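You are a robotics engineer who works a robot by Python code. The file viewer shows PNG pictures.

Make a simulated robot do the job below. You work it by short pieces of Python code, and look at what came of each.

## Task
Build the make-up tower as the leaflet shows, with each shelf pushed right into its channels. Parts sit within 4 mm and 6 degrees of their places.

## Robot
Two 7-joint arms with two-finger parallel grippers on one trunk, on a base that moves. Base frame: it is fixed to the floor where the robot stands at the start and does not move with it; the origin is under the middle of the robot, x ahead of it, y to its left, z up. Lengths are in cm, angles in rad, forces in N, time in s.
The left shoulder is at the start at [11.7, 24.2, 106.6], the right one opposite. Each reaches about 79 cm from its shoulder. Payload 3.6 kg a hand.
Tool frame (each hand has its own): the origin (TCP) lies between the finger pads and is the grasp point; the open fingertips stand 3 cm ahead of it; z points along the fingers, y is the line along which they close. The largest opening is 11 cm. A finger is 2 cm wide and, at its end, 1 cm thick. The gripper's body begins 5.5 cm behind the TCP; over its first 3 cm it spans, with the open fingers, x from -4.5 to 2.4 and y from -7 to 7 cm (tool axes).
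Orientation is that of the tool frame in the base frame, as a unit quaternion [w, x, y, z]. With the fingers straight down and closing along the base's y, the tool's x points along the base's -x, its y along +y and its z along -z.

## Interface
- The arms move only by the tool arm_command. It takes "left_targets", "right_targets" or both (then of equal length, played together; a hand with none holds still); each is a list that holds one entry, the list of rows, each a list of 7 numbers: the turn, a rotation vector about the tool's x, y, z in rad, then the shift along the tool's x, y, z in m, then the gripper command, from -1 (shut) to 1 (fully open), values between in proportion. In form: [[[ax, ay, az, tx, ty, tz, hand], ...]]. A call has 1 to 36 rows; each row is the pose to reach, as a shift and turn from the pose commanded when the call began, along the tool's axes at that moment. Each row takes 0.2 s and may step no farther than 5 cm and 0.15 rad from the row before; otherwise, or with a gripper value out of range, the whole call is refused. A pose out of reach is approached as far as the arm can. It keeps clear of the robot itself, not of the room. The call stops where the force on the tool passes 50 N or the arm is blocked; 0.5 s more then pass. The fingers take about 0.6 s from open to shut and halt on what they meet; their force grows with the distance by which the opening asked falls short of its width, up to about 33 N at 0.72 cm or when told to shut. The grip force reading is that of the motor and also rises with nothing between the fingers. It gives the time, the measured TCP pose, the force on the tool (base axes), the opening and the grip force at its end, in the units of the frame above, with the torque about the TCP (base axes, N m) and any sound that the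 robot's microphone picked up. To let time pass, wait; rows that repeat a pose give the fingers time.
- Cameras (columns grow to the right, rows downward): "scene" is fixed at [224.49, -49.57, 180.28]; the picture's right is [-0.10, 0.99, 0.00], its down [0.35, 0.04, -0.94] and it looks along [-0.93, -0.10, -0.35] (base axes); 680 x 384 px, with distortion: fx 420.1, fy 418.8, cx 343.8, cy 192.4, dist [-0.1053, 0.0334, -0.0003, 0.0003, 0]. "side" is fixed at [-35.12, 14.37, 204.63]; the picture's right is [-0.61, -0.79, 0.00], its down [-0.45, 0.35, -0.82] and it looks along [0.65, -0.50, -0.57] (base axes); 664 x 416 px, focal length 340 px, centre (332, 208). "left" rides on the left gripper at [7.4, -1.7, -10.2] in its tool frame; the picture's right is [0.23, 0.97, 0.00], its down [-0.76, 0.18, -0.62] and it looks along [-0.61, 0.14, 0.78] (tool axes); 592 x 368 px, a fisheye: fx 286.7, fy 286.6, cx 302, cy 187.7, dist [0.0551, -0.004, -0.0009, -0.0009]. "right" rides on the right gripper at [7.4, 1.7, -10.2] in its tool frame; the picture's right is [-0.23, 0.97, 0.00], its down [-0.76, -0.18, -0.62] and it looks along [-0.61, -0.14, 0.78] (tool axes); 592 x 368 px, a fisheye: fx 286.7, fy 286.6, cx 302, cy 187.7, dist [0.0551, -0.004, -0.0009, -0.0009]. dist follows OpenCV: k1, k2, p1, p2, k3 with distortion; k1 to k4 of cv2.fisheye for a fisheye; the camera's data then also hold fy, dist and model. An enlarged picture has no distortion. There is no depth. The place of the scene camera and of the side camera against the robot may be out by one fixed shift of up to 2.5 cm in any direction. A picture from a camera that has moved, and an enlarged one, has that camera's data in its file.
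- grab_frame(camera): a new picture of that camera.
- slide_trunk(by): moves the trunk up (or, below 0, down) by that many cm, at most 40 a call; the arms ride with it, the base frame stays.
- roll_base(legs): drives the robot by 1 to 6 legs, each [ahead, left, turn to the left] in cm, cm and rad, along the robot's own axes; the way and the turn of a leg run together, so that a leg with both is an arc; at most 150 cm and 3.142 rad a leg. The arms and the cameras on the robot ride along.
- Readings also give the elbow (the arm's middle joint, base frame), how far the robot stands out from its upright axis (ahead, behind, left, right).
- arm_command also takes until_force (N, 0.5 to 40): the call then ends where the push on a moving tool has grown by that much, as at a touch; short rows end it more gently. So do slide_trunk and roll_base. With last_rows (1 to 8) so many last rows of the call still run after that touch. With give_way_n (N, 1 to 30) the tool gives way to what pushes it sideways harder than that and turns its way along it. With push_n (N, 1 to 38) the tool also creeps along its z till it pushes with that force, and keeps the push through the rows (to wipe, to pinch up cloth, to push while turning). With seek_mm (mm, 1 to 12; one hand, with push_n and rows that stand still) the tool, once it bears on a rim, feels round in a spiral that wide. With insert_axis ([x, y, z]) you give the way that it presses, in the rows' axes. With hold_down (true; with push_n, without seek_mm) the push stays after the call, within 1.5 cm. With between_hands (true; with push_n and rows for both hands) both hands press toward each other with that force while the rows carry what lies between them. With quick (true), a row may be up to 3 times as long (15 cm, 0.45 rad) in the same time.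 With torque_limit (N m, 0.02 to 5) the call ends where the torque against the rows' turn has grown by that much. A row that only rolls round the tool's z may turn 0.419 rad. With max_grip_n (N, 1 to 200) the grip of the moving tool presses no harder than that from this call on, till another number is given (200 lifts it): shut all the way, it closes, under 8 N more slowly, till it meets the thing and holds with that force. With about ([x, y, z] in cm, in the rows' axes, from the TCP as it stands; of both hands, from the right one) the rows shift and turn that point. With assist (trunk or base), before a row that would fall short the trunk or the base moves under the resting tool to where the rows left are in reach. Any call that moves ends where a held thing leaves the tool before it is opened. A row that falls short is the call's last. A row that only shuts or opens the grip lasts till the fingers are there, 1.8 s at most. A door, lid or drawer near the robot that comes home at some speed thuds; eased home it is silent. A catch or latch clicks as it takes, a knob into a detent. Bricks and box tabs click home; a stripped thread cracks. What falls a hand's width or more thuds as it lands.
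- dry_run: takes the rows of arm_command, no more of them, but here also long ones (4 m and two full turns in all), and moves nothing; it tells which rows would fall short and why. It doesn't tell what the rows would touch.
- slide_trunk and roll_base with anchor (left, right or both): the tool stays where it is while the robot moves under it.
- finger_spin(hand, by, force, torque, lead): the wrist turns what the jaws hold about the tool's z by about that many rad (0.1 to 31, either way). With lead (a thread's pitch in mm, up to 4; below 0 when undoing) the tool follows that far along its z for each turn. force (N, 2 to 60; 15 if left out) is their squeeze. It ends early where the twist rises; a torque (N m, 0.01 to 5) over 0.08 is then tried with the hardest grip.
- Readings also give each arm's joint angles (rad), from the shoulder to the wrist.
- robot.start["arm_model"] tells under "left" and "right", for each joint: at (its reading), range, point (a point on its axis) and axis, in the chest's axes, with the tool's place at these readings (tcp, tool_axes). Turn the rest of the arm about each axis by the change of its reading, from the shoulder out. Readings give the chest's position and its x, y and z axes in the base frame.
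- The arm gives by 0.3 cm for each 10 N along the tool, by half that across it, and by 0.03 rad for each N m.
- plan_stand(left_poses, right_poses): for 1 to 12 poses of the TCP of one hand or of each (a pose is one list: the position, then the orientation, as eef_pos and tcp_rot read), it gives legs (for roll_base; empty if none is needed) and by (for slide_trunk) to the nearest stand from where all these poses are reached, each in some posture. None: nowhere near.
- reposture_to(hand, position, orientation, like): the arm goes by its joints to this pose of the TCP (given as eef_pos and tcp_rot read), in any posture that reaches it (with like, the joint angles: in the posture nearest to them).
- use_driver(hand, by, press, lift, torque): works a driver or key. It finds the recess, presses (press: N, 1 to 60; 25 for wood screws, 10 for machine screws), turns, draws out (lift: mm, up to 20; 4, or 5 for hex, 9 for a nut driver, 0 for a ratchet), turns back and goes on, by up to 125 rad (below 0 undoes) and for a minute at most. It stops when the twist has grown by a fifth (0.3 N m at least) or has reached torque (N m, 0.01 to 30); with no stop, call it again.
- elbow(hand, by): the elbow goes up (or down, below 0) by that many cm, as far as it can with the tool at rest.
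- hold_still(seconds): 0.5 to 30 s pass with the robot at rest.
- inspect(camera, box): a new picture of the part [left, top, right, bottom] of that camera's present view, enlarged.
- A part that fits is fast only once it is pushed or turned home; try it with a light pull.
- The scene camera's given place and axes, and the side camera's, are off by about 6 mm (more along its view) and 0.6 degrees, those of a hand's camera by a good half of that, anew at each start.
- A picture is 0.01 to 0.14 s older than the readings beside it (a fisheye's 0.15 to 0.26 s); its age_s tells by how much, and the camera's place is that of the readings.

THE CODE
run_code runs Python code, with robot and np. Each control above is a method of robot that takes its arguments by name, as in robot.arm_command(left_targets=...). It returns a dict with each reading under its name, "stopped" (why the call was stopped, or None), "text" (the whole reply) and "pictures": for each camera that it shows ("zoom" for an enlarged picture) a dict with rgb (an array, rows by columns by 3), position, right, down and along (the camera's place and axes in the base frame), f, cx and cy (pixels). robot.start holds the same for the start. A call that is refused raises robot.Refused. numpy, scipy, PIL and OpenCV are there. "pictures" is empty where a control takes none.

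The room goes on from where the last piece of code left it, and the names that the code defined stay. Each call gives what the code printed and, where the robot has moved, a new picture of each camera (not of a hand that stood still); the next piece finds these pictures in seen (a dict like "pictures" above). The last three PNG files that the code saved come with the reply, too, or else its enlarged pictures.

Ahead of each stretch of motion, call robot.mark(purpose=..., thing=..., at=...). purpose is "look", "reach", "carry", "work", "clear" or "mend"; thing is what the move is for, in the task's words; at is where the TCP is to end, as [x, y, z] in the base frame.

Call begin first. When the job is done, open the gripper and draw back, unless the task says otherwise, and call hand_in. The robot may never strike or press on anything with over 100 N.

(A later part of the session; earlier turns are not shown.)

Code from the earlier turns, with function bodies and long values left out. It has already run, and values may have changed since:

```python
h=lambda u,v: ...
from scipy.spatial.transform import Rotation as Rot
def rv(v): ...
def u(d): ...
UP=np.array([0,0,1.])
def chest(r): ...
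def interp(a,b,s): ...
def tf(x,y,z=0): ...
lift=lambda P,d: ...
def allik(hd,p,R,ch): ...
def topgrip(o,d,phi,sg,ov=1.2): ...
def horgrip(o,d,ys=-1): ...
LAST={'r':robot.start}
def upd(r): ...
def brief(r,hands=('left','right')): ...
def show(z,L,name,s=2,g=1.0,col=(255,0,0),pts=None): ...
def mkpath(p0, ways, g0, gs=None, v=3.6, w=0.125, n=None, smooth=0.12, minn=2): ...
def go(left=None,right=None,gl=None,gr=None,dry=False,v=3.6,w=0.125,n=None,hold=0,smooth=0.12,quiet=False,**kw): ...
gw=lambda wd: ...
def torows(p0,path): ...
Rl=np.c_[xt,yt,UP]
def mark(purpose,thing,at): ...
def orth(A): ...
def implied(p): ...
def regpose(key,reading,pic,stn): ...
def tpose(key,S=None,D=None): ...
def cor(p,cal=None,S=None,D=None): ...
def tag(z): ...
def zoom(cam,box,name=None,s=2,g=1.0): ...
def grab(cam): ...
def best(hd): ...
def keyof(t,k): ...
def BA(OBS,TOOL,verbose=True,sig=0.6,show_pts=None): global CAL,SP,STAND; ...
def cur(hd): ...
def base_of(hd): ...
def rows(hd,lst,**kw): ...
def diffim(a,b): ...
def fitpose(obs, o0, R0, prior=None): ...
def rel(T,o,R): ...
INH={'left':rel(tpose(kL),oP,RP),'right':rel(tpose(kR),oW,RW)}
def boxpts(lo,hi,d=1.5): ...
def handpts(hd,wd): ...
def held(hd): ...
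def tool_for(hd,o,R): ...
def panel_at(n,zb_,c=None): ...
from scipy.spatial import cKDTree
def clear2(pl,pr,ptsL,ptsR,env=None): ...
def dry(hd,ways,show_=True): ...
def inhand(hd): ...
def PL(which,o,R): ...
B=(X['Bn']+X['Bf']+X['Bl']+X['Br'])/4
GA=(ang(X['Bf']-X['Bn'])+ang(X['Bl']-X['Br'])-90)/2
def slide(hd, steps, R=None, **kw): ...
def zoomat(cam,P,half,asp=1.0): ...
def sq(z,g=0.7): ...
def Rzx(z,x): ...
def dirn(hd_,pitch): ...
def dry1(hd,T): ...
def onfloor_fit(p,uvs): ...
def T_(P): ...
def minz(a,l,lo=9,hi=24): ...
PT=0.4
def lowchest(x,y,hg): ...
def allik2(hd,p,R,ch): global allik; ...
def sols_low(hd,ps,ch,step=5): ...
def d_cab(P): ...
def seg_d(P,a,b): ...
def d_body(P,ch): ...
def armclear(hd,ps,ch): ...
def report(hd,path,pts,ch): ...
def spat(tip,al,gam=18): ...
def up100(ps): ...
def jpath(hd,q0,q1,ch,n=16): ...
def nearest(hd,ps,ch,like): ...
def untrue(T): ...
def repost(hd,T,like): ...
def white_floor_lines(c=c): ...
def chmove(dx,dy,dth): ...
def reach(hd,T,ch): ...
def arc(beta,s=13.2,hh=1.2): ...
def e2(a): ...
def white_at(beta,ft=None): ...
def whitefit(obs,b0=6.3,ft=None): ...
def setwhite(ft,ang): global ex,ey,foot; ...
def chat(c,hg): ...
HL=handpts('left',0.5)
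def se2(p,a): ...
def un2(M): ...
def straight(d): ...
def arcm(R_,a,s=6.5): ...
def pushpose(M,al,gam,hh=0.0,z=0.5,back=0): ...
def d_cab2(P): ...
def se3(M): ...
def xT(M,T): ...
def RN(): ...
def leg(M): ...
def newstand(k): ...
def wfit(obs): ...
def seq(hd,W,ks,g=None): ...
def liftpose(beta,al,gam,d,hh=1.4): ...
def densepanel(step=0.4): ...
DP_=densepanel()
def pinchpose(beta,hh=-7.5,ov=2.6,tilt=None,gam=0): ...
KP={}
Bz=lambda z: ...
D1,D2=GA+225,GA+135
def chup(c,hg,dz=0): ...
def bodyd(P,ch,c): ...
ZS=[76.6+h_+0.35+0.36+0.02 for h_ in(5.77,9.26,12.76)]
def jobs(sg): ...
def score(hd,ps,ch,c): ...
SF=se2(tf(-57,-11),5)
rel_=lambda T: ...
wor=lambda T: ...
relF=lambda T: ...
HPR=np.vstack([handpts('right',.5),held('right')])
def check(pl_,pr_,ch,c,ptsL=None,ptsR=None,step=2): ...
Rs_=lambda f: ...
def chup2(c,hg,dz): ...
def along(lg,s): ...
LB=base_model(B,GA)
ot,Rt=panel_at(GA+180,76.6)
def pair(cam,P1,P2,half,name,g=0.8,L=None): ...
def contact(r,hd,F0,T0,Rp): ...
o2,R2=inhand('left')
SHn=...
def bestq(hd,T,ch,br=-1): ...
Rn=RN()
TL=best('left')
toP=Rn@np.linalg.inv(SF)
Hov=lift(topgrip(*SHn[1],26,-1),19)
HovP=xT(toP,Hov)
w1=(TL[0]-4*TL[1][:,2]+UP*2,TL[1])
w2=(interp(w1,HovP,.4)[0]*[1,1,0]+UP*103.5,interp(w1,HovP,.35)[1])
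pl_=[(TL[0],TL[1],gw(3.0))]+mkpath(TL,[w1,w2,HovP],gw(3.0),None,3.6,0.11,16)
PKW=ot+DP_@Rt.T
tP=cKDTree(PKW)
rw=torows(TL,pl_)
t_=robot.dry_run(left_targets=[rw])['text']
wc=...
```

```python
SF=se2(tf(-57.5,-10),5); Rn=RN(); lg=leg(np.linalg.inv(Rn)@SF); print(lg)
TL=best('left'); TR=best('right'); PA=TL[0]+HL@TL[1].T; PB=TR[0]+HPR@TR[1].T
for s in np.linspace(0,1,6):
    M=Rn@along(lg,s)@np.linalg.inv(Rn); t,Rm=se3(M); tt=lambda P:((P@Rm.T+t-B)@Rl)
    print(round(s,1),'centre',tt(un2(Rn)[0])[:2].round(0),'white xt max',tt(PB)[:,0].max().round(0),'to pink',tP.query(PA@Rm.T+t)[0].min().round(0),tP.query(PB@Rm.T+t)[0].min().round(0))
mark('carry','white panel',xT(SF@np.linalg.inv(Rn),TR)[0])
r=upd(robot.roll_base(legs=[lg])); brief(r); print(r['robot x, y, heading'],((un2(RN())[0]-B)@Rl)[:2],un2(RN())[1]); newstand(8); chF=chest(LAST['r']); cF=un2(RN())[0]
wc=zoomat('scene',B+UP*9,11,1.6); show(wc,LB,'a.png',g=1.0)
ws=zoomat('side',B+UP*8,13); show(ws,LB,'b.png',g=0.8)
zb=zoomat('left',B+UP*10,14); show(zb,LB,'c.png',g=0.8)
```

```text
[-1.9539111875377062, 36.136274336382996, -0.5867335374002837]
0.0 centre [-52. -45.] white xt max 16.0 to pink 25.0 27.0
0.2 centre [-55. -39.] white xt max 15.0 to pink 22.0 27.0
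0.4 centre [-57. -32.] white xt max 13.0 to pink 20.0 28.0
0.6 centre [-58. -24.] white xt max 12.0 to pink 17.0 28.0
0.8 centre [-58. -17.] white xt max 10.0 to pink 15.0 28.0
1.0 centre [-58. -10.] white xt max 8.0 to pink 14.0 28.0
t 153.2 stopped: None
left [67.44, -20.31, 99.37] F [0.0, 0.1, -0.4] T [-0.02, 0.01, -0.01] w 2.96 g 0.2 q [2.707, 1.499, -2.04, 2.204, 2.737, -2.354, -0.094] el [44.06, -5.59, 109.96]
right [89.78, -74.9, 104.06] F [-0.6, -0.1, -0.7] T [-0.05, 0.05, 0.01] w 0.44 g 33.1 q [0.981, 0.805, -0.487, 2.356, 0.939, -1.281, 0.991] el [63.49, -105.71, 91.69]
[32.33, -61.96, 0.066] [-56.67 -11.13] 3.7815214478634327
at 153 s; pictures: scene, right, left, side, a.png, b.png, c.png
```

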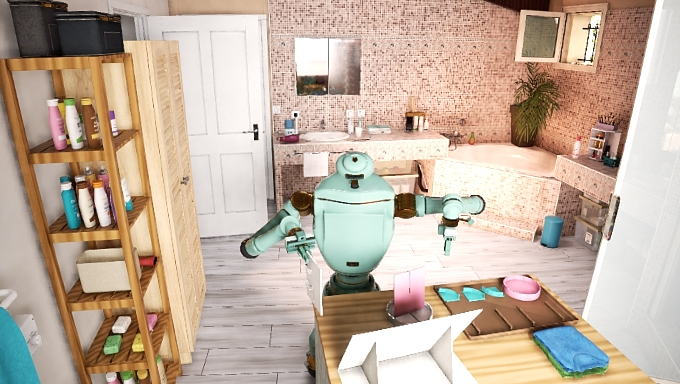

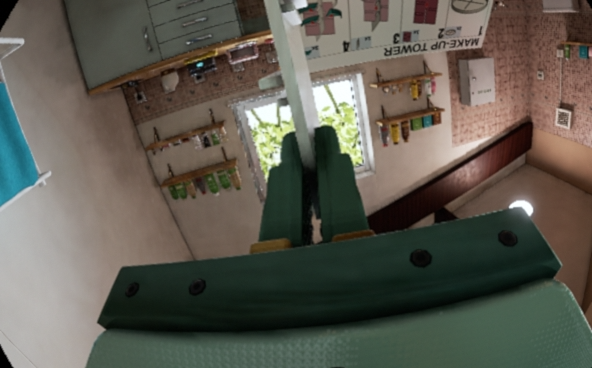

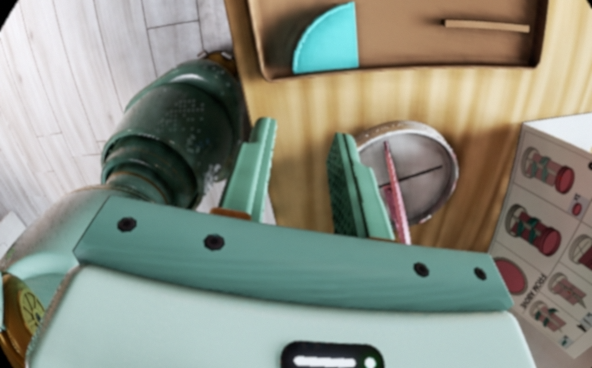

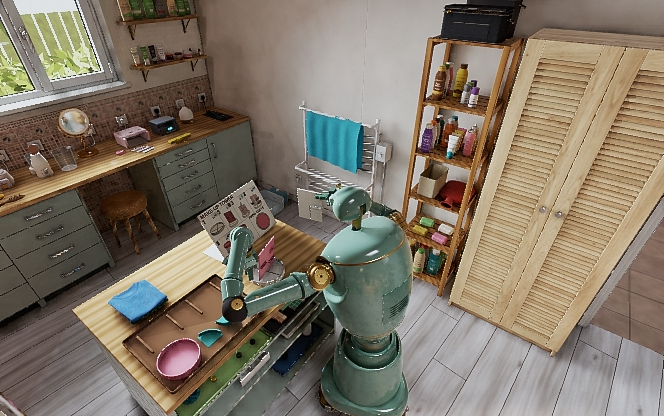

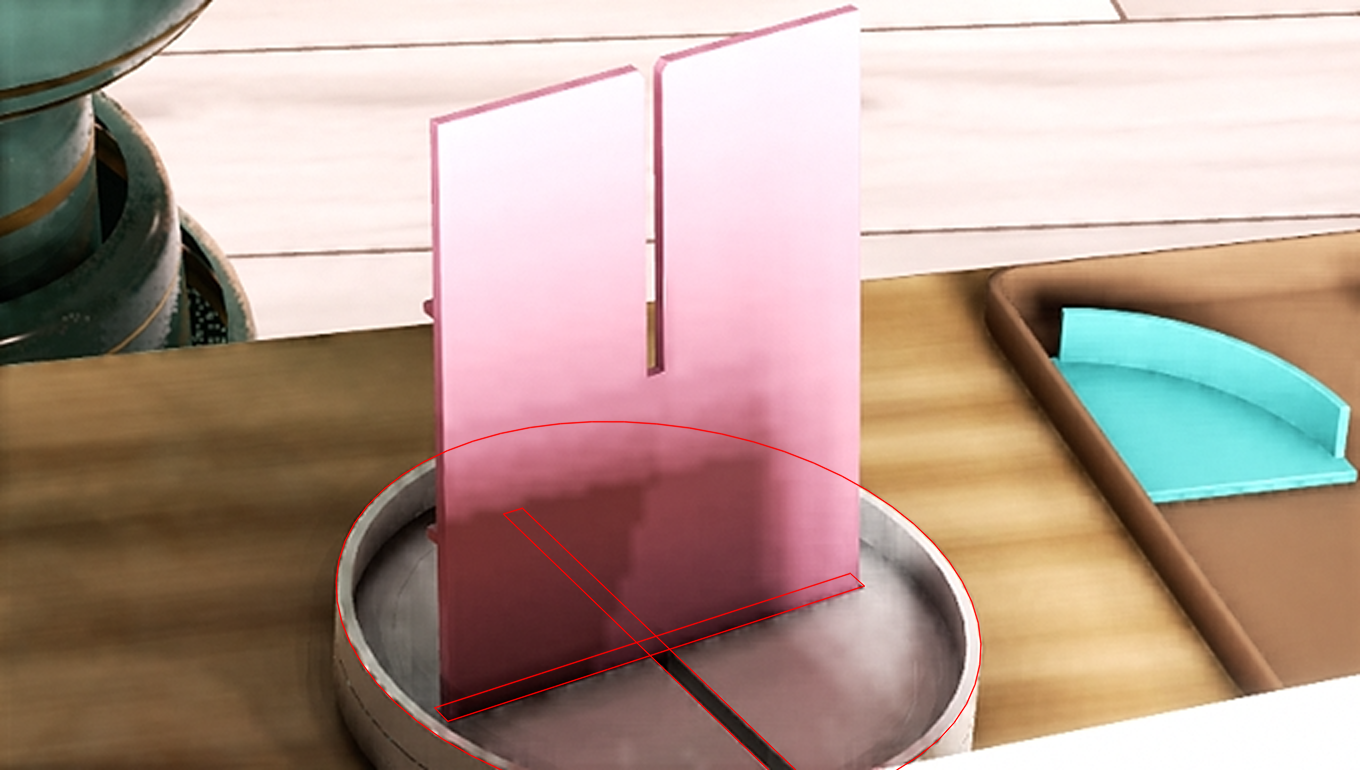

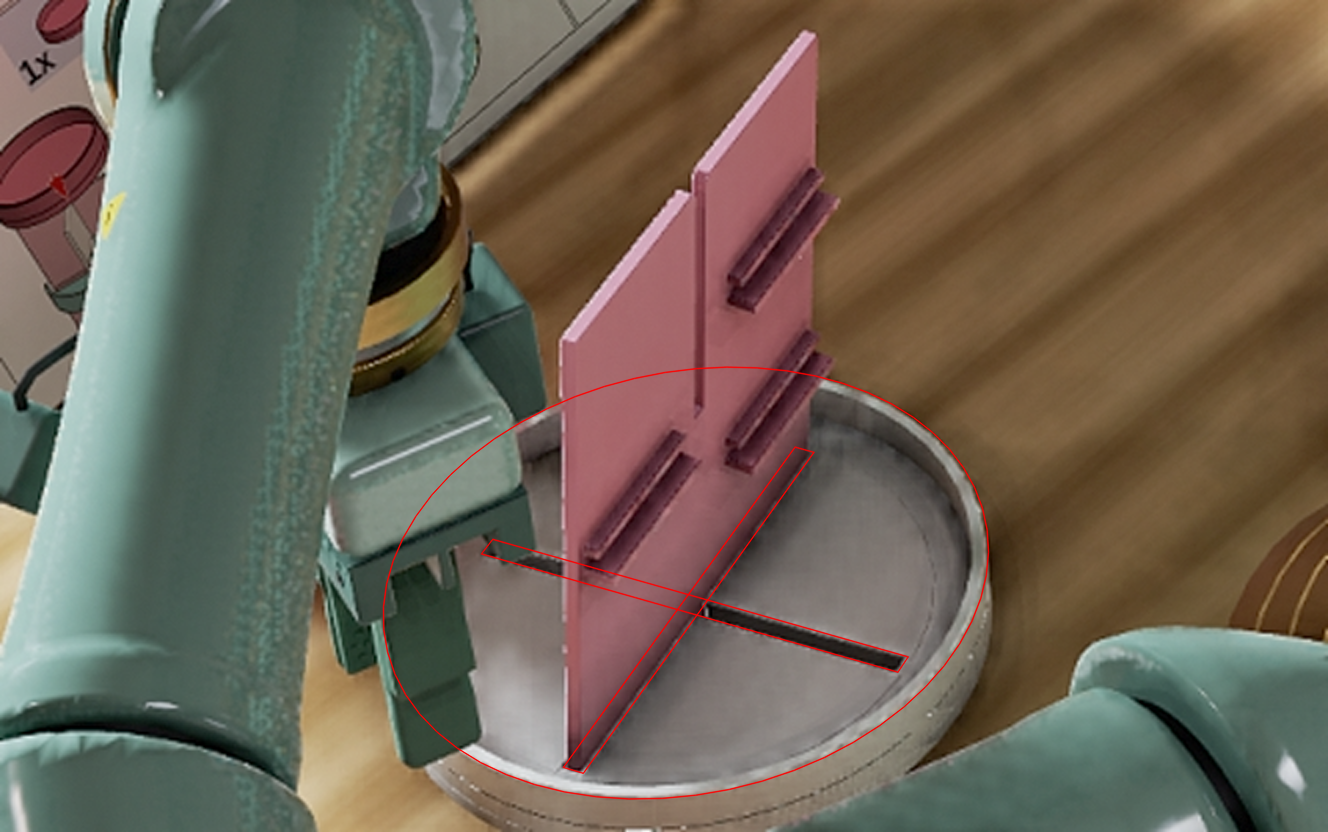

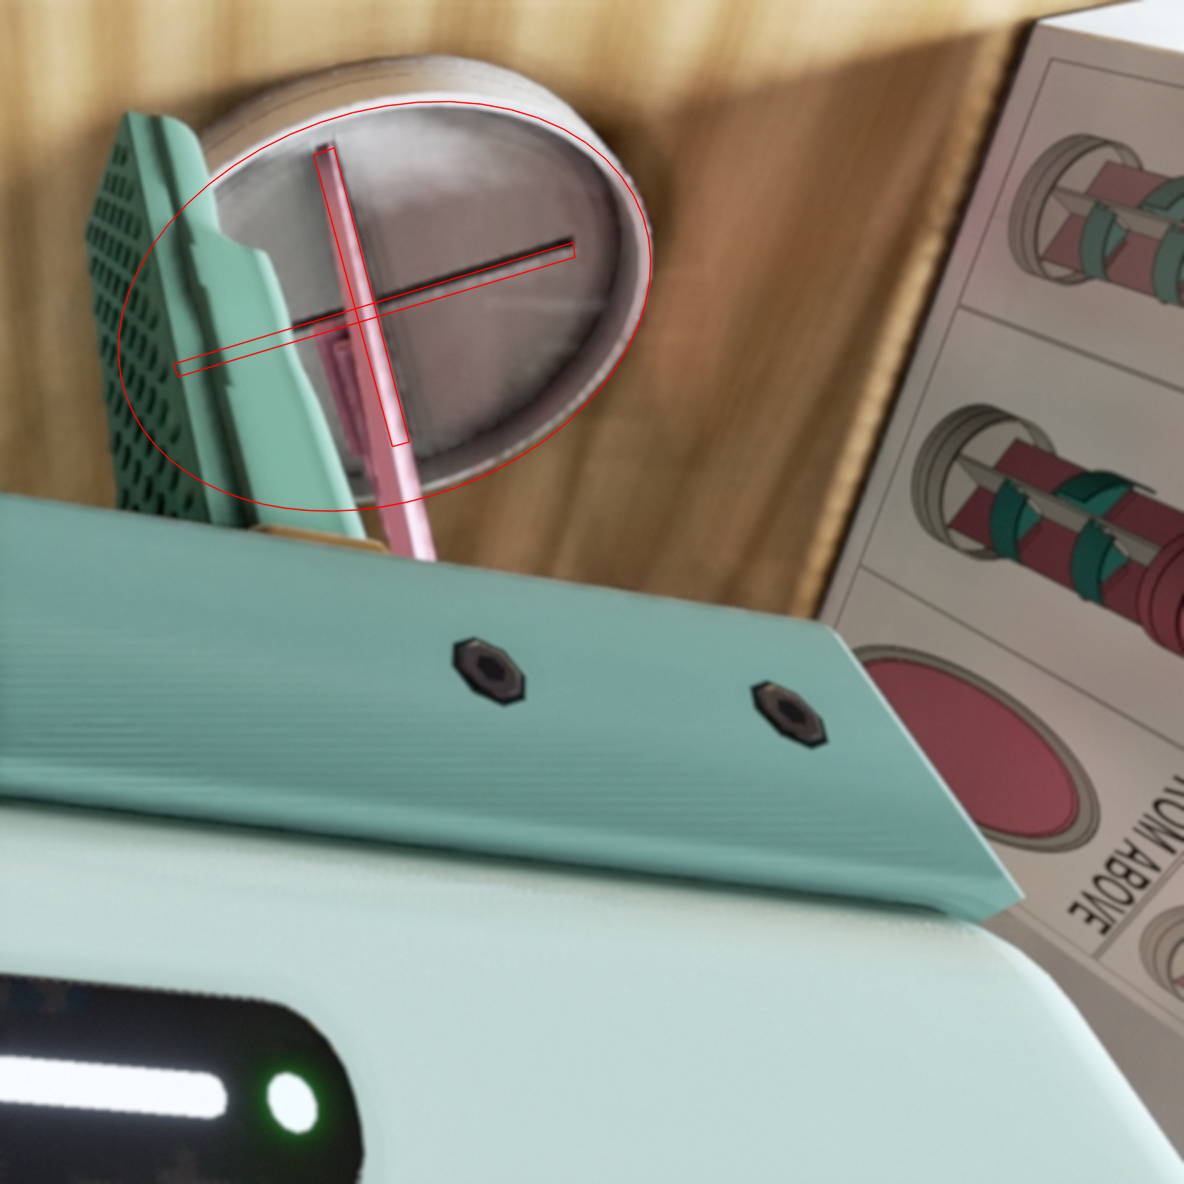

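```python
obs=[(wc,h(439,124),(7.14,18.95,-PT)),(wc,h(430,119),(7.14,18.95,0)),(wc,h(858,10),(-7.14,18.95,-PT)),(wc,h(649,377),(.31,9.5,-PT)),(wc,h(664,373),(-.31,9.5,-PT)),
     (ws,h(577,343),(-7.14,18.95,0)),(ws,h(562,338),(-7.14,18.95,-PT)),(ws,h(817,35),(7.14,18.95,0)),(ws,h(806,30),(7.14,18.95,-PT)),(ws,h(752,310),(1.6,12.76,.95)),(ws,h(749,474),(1.6,5.77,.95))]
op,Rp=fitpose(obs,ot,Rt@rv([0.12,0,0]))
print('foot',Rt.T@(op-ot),'rot',np.degrees(Rot.from_matrix(Rt.T@Rp).as_rotvec()))
for hh_ in(0.8,9.5,18.95): print(hh_,Rt.T@(op+Rp@[0,hh_,-PT/2]-Bz(76.6)))
o,R=inhand('right'); cw=o+R@np.array([0,9.5,0])
w1=zoomat('side',cw,12); show(w1,PL('white',o,R),'a.png',g=0.8); w2=zoomat('scene',cw,12); show(w2,PL('white',o,R),'b.png',g=1.5)
```

```text
res [-0.02  0.02  0.01  0.02  0.01  0.01 -0.03 -0.01  0.05 -0.05 -0.04  0.    0.03  0.01  0.02  0.   -0.01  0.02  0.02 -0.01 -0.01 -0.11]
foot [-0.01  0.05 -0.27] rot [7.72 0.02 0.01]
0.8 [-0.01  0.87 -0.16]
9.5 [-0.02  9.49  1.01]
18.95 [-0.02 18.85  2.28]
at 153 s; pictures: a.png, b.png
```

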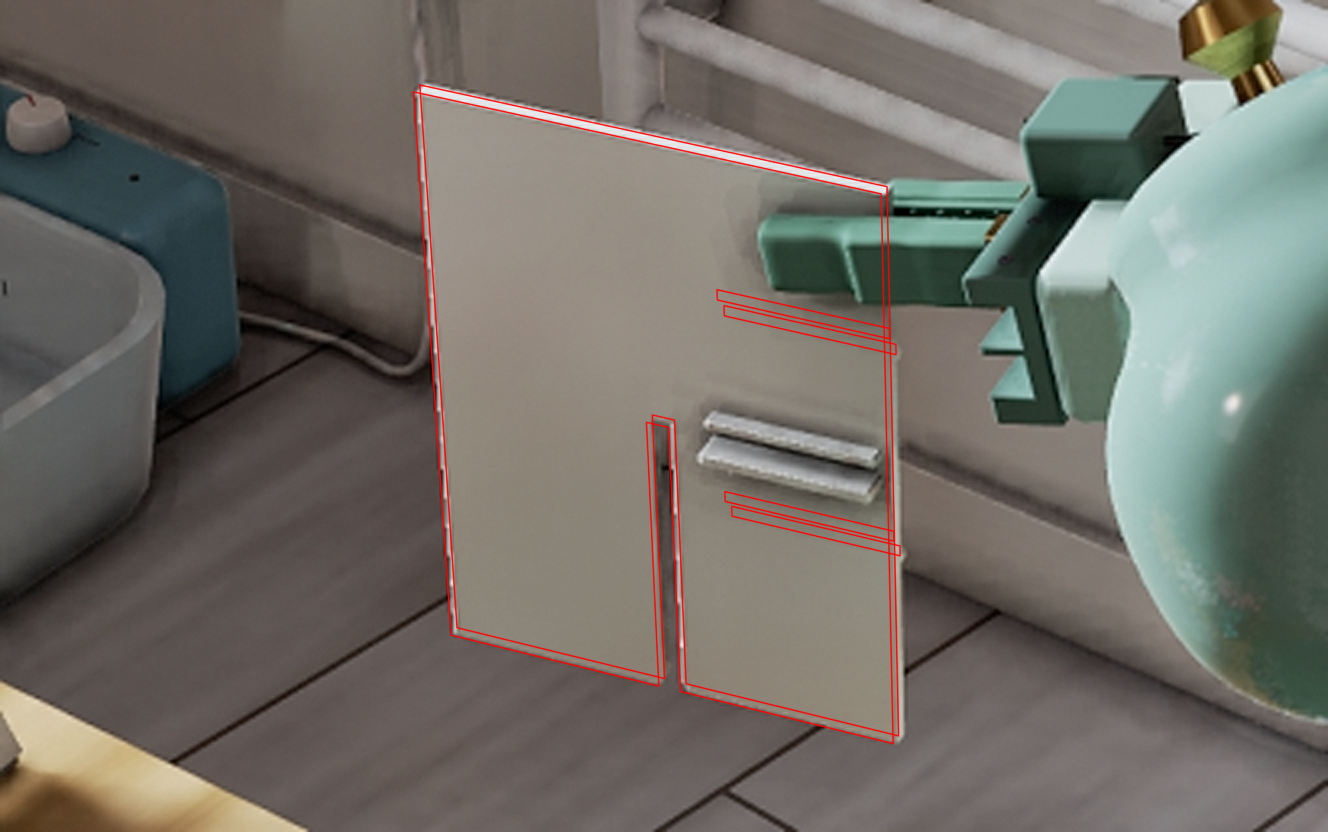

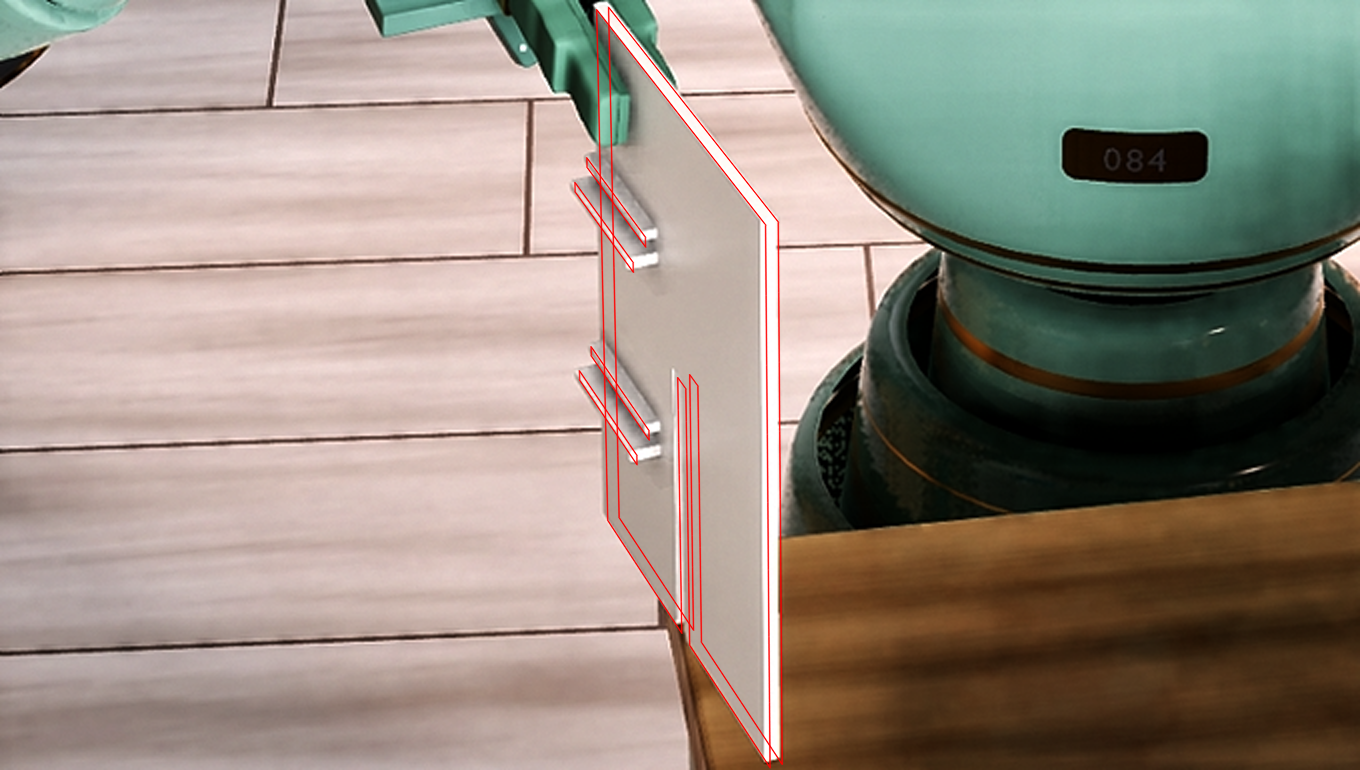

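```python
NP=u(GA+180); WP=u(GA+270)   # pink normal (lean direction), pink w axis = white normal
def whitepose(zb_,dx,tilt,dy=0):
    o_,R_=panel_at(GA+270,zb_); return o_+NP*dx+WP*dy, rv(WP*np.radians(tilt))@R_
print(whitepose(96,0,4)[1][:,1]@NP)
Hw=tool_for('right',*whitepose(96.6,2.4,4)); TR=best('right')
m1=(TR[0]*.62+Hw[0]*.38+UP*5.5+u(0)*1.5,interp(TR,Hw,.4)[1])
pr_=mkpath(TR,[m1,Hw],-1,None,3.6,0.11,16); TL=best('left'); PKW=op+DP_@Rp.T; tP=cKDTree(PKW); tLh=cKDTree(TL[0]+handpts('left',3)@TL[1].T)
for p,R,_ in pr_[::2]+pr_[-1:]: P=p+HPR@R.T; print(p.round(1),'pink %.1f left %.1f body %.1f'%(tP.query(P)[0].min(),tLh.query(P)[0].min(),bodyd(P,chF,cF).min()))
dry('right',[m1,Hw,tool_for('right',*whitepose(86,1.0,4)),tool_for('right',*whitepose(82,0,0)),tool_for('right',*whitepose(76.6,0,0))]);
```

```text
0.0697564737441253
[ 89.6 -74.2 104.4] pink 29.3 left 48.9 body 17.9
[ 88.4 -70.6 106.9] pink 25.5 left 45.1 body 15.0
[ 86.8 -65.8 110. ] pink 20.6 left 40.3 body 11.8
[ 84.9 -61.  112.2] pink 15.4 left 35.3 body 8.8
[ 82.4 -55.8 113. ] pink 9.7 left 29.9 body 5.7
[ 79.8 -50.6 113.2] pink 3.9 left 24.3 body 3.1
[ 77.  -45.3 113.3] pink 1.1 left 18.9 body 1.9
[ 75.  -41.2 113.3] pink 1.2 left 15.1 body 2.1
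[ 74.7 -40.7 113.3] pink 1.2 left 14.6 body 2.1
2 4 5 6 7 right every row is in reach
at 153 s; pictures: scene, side
```

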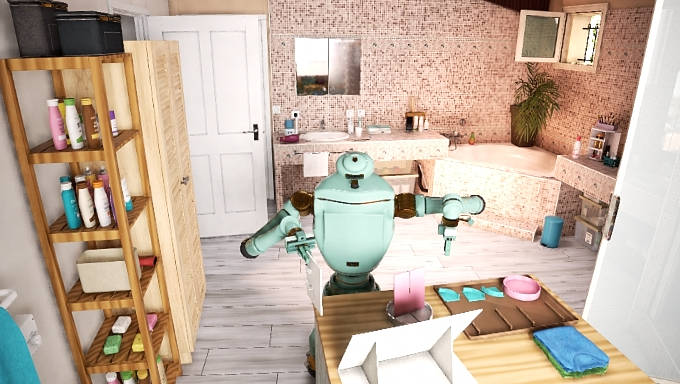

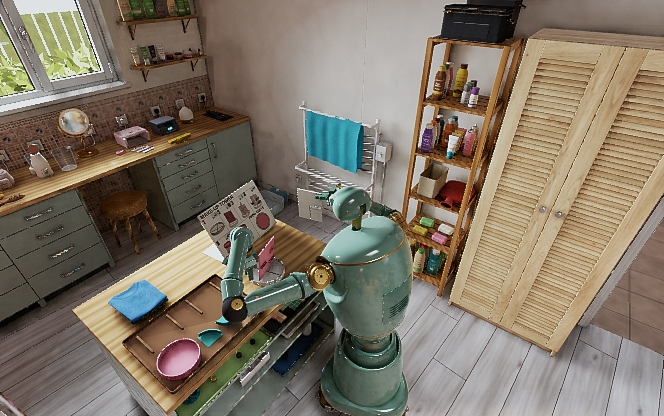

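```python
m1=(m1[0]+UP*1.5,m1[1]); m2=(Hw[0]+UP*1.8+WP*4,Hw[1])
mark('carry','white panel',tool_for('right',*whitepose(76.6,0,0))[0])
r=go(right=[m1,m2,Hw],n=17)
o,R=inhand('right'); Lw=PL('white',o,R); Lp=PL('pink',op,Rp); cx_=op+Rp@[0,19.5,0]
w1=zoomat('side',cx_+UP*3,12); show(w1,Lw+Lp,'a.png',g=0.8); w2=zoomat('scene',cx_+UP*3,12); show(w2,Lw+Lp,'b.png',g=1.5)
w3=zoomat('scene',cx_,5); show(w3,[],'c.png',g=2)
```

```text
right err [ 0.01 -0.15  0.06] rot deg [-0.01 -0.02  0.07]
t 156.8 stopped: None
right [74.92, -40.95, 113.39] F [-0.7, -0.5, -1.3] T [-0.04, 0.07, 0.0] w 0.44 g 33.3 q [1.59, -0.309, -1.133, 1.976, 0.798, -2.232, 1.82] el [72.86, -71.21, 100.83]
  > right joints allow a turn about the tool's z of: [1.396, -5.585]
at 157 s; pictures: scene, right, side, a.png, b.png, c.png
```

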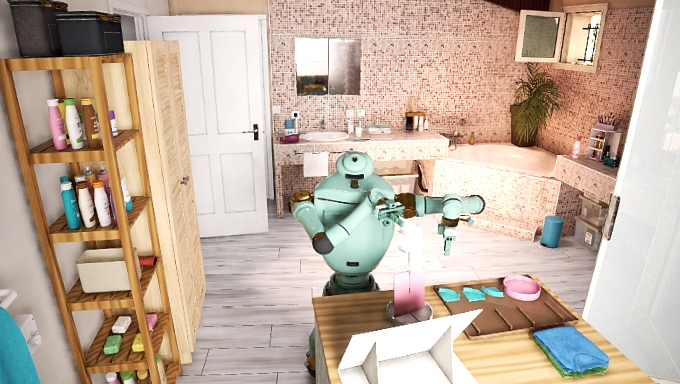

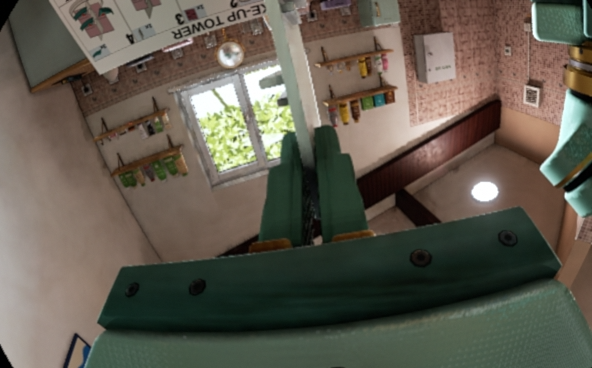

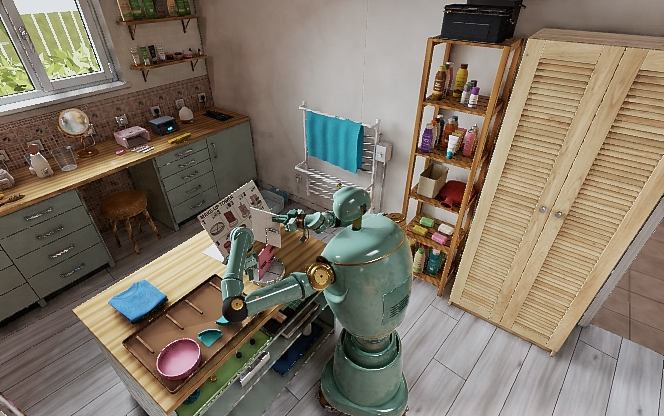

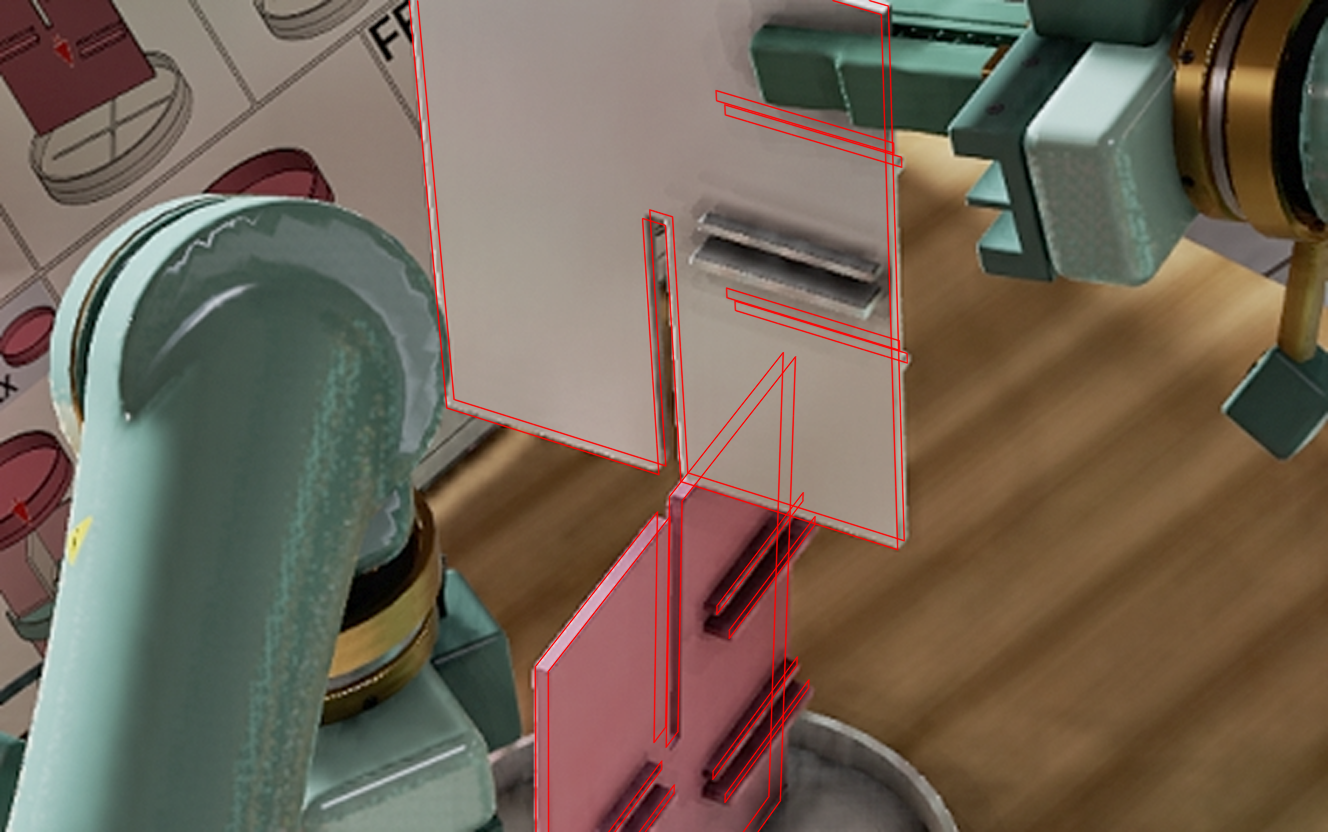

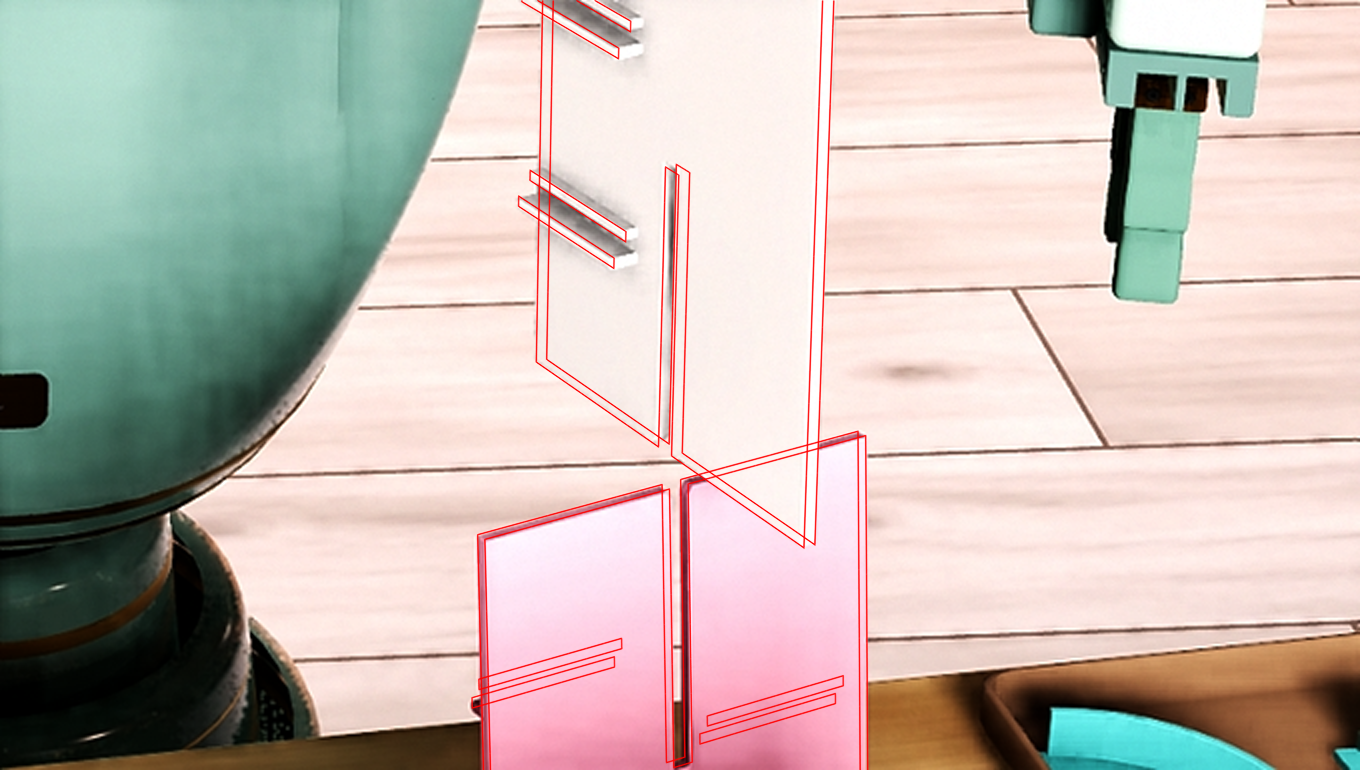

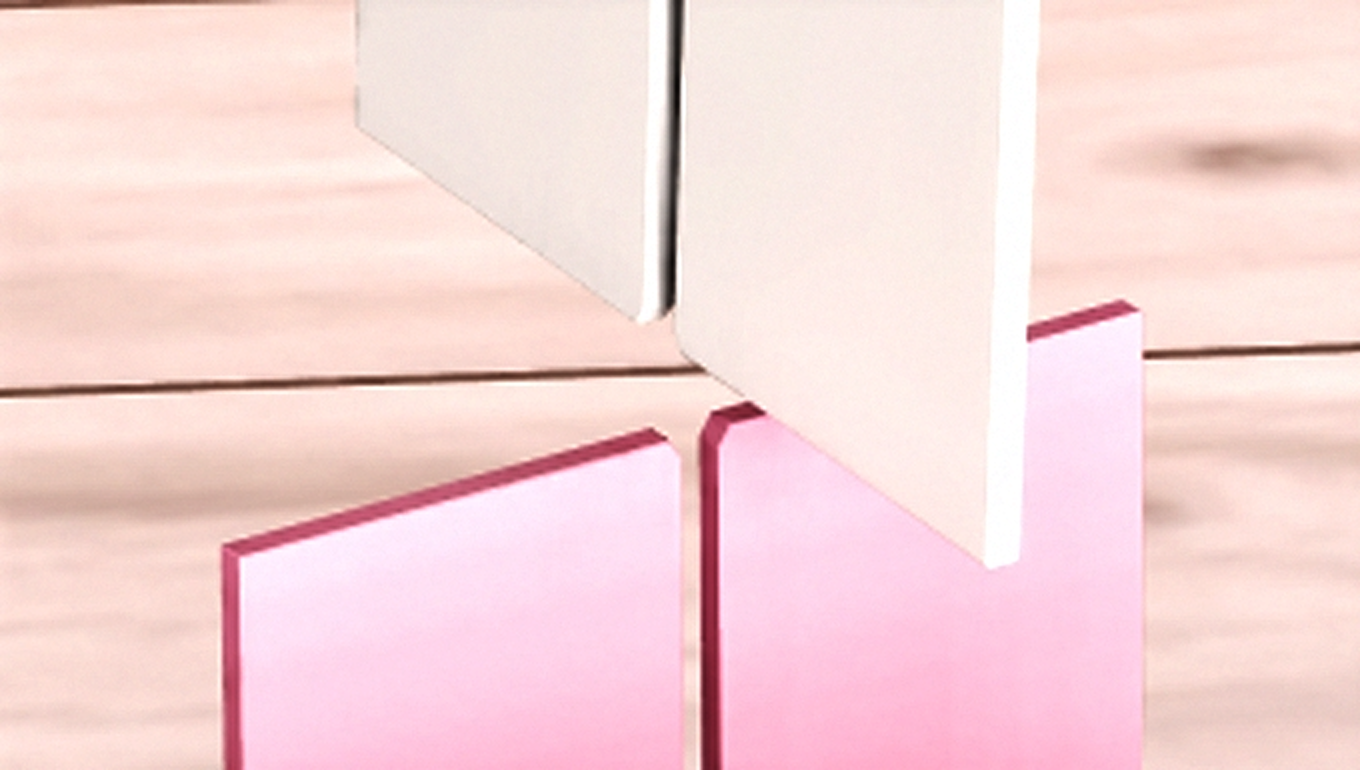

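```python
obs=[(w3,h(357,124),(-7.14,0,0)),(w3,h(987,569),(7.14,0,0)),(w3,h(1019,560),(7.14,0,-PT)),(w2,h(614,270),(-1.6,5.77,.95)),(w2,h(618,61),(-1.6,12.76,.95)),(w2,h(637,263),(-1.6,5.77,0)),
     (w1,h(448,407),(7.14,0,-PT)),(w1,h(902,549),(-7.14,0,-PT)),(w1,h(887,13),(-7.14,18.95,-PT)),(w1,h(868,318),(-6.9,9.26,-PT-.95)),(w1,h(646,217),(.31,9.5,-PT)),(w1,h(668,223),(-.31,9.5,-PT))]
o3,R3=fitpose(obs,o,R,prior=[1,1,1,.02,.02,.02])
print('shift',R.T@(o3-o),'rot',np.degrees(Rot.from_matrix(R.T@R3).as_rotvec()))
def wrep(o_,R_):
    m=o_+R_@[0,0,-PT/2]-B; Rr_=Rot.from_matrix(panel_at(GA+270,0)[1].T@R_).as_rotvec(); print('mouth dx %.2f dy %.2f z %.2f'%(m@NP,m@WP,m[2]+B[2]),'rot(w,h,n) deg',np.degrees(Rr_).round(2))
wrep(o,R); wrep(o3,R3)
```

```text
res [-0.    0.14  0.06  0.01 -0.02  0.03 -0.06 -0.07 -0.08 -0.08  0.01 -0.05  0.    0.04 -0.07  0.01 -0.03  0.04  0.02 -0.05  0.02 -0.01 -0.03 -0.  ]
shift [-0.05  0.01  0.  ] rot [0.25 0.22 0.1 ]
mouth dx 2.46 dy 0.13 z 96.67 rot(w,h,n) deg [-0.02  0.07  4.01]
mouth dx 2.51 dy 0.13 z 96.68 rot(w,h,n) deg [0.23 0.3  4.11]
at 157 s; pictures: none, as the robot has not moved
```

```python
INH['right']=rel(best('right'),o3,R3)
Wd_=[tool_for('right',*whitepose(*a)) for a in[(95.9,2.35,4,-.02),(86.8,1.10,4,-.02),(85.0,0.86,4,-.02),(82.6,0.05,0.5,0),(81.0,0,0,0),(77.9,0,0,0)]]
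rw=seq('right',Wd_,(2,6,2,4,2,3)); print(robot.dry_run(right_targets=[rw])['text'])
mark('work','white panel',tool_for('right',*whitepose(76.6,0,0))[0])
r=rows('right',rw,until_force=3); brief(r,('right',))
o,R=inhand('right'); wrep(o,R); Lw=PL('white',o,R); Lp=PL('pink',ot,Rt)
w1=zoomat('side',B+UP*8,13); show(w1,Lw+Lp,'a.png',g=0.8); w2=zoomat('scene',B+UP*9,12,1.6); show(w2,Lw+Lp,'b.png',g=1.2)
```

```text
every row is in reach
t 165.0 stopped: None
right [77.81, -38.65, 95.21] F [0.1, -1.0, -1.7] T [-0.01, 0.1, -0.05] w 0.44 g 33.2 q [1.459, -0.176, -1.567, 1.834, 0.473, -1.869, 1.986] el [72.57, -75.02, 95.75]
  > right joints allow a turn about the tool's z of: [1.745, -5.76]
mouth dx 0.02 dy -0.09 z 77.95 rot(w,h,n) deg [-0.08 -0.31 -0.15]
at 165 s; pictures: scene, right, side, a.png, b.png
```

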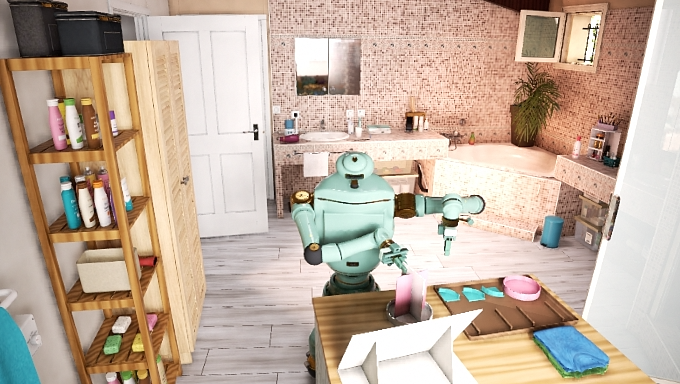

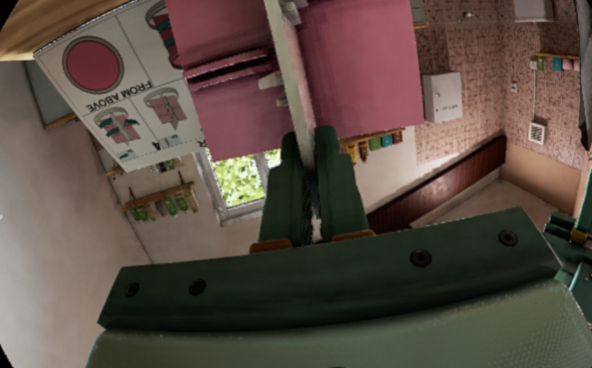

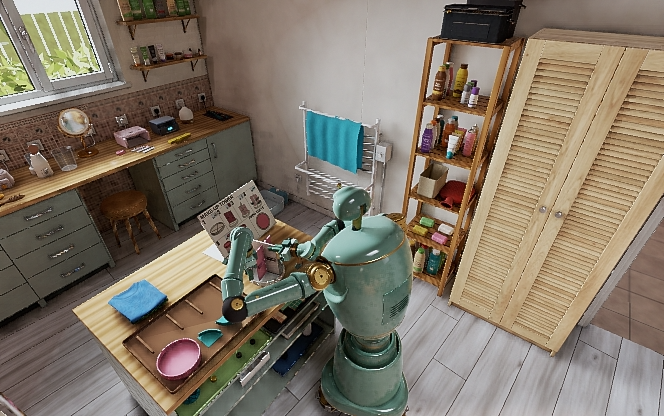

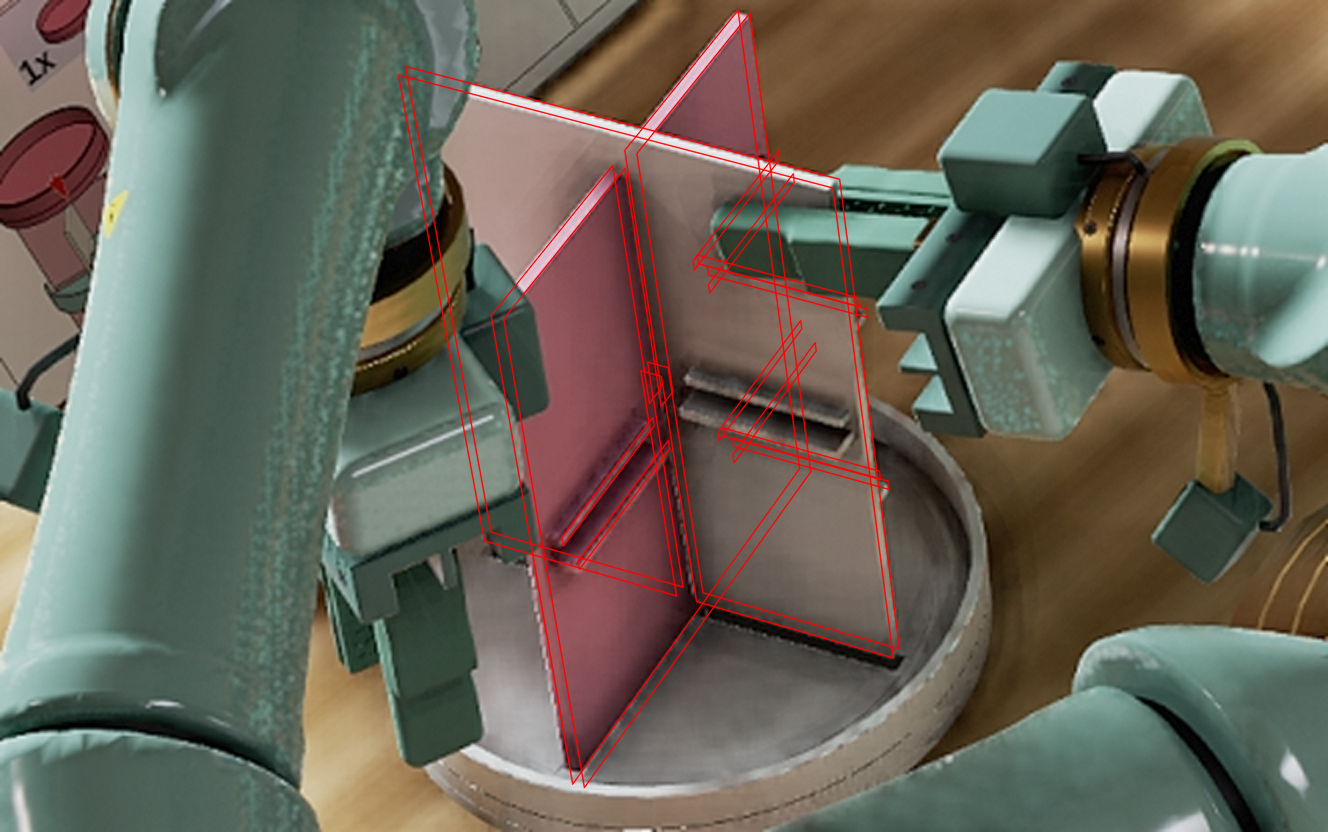

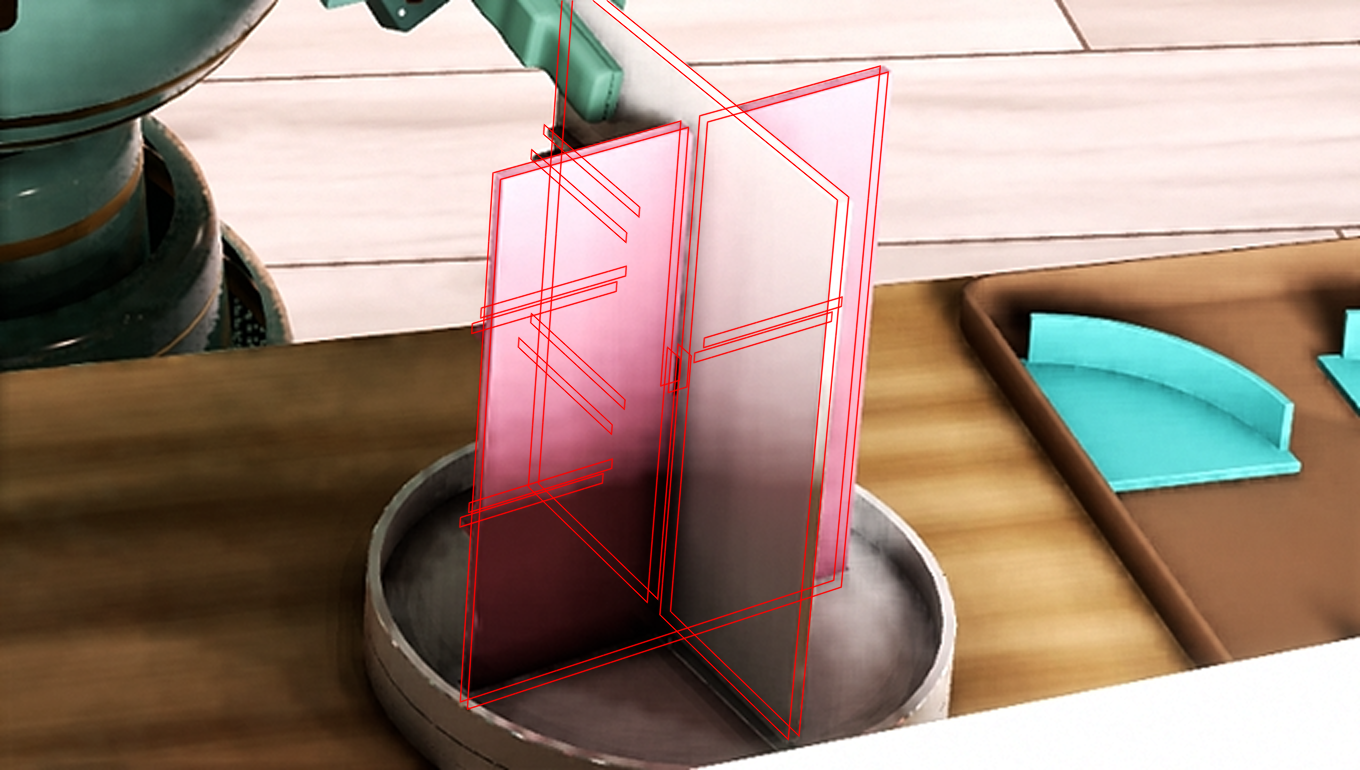

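```python
otw,Rtw=whitepose(77.95,0,0); Lt=PL('white',otw,Rtw)
a=zoomat('scene',B+u(GA)*5+UP*.5,3); show(a,Lt[:2]+LB[1:],'a.png',g=0.6)
b=zoomat('side',B+NP*5+UP*.5,3); show(b,Lt[:2]+LB[1:],'b.png',g=0.7)
zb=zoomat('left',B+u(GA)*3,6); show(zb,Lt[:2]+LB[1:],'c.png',g=0.8)
```

```text
at 165 s; pictures: a.png, b.png, c.png
```

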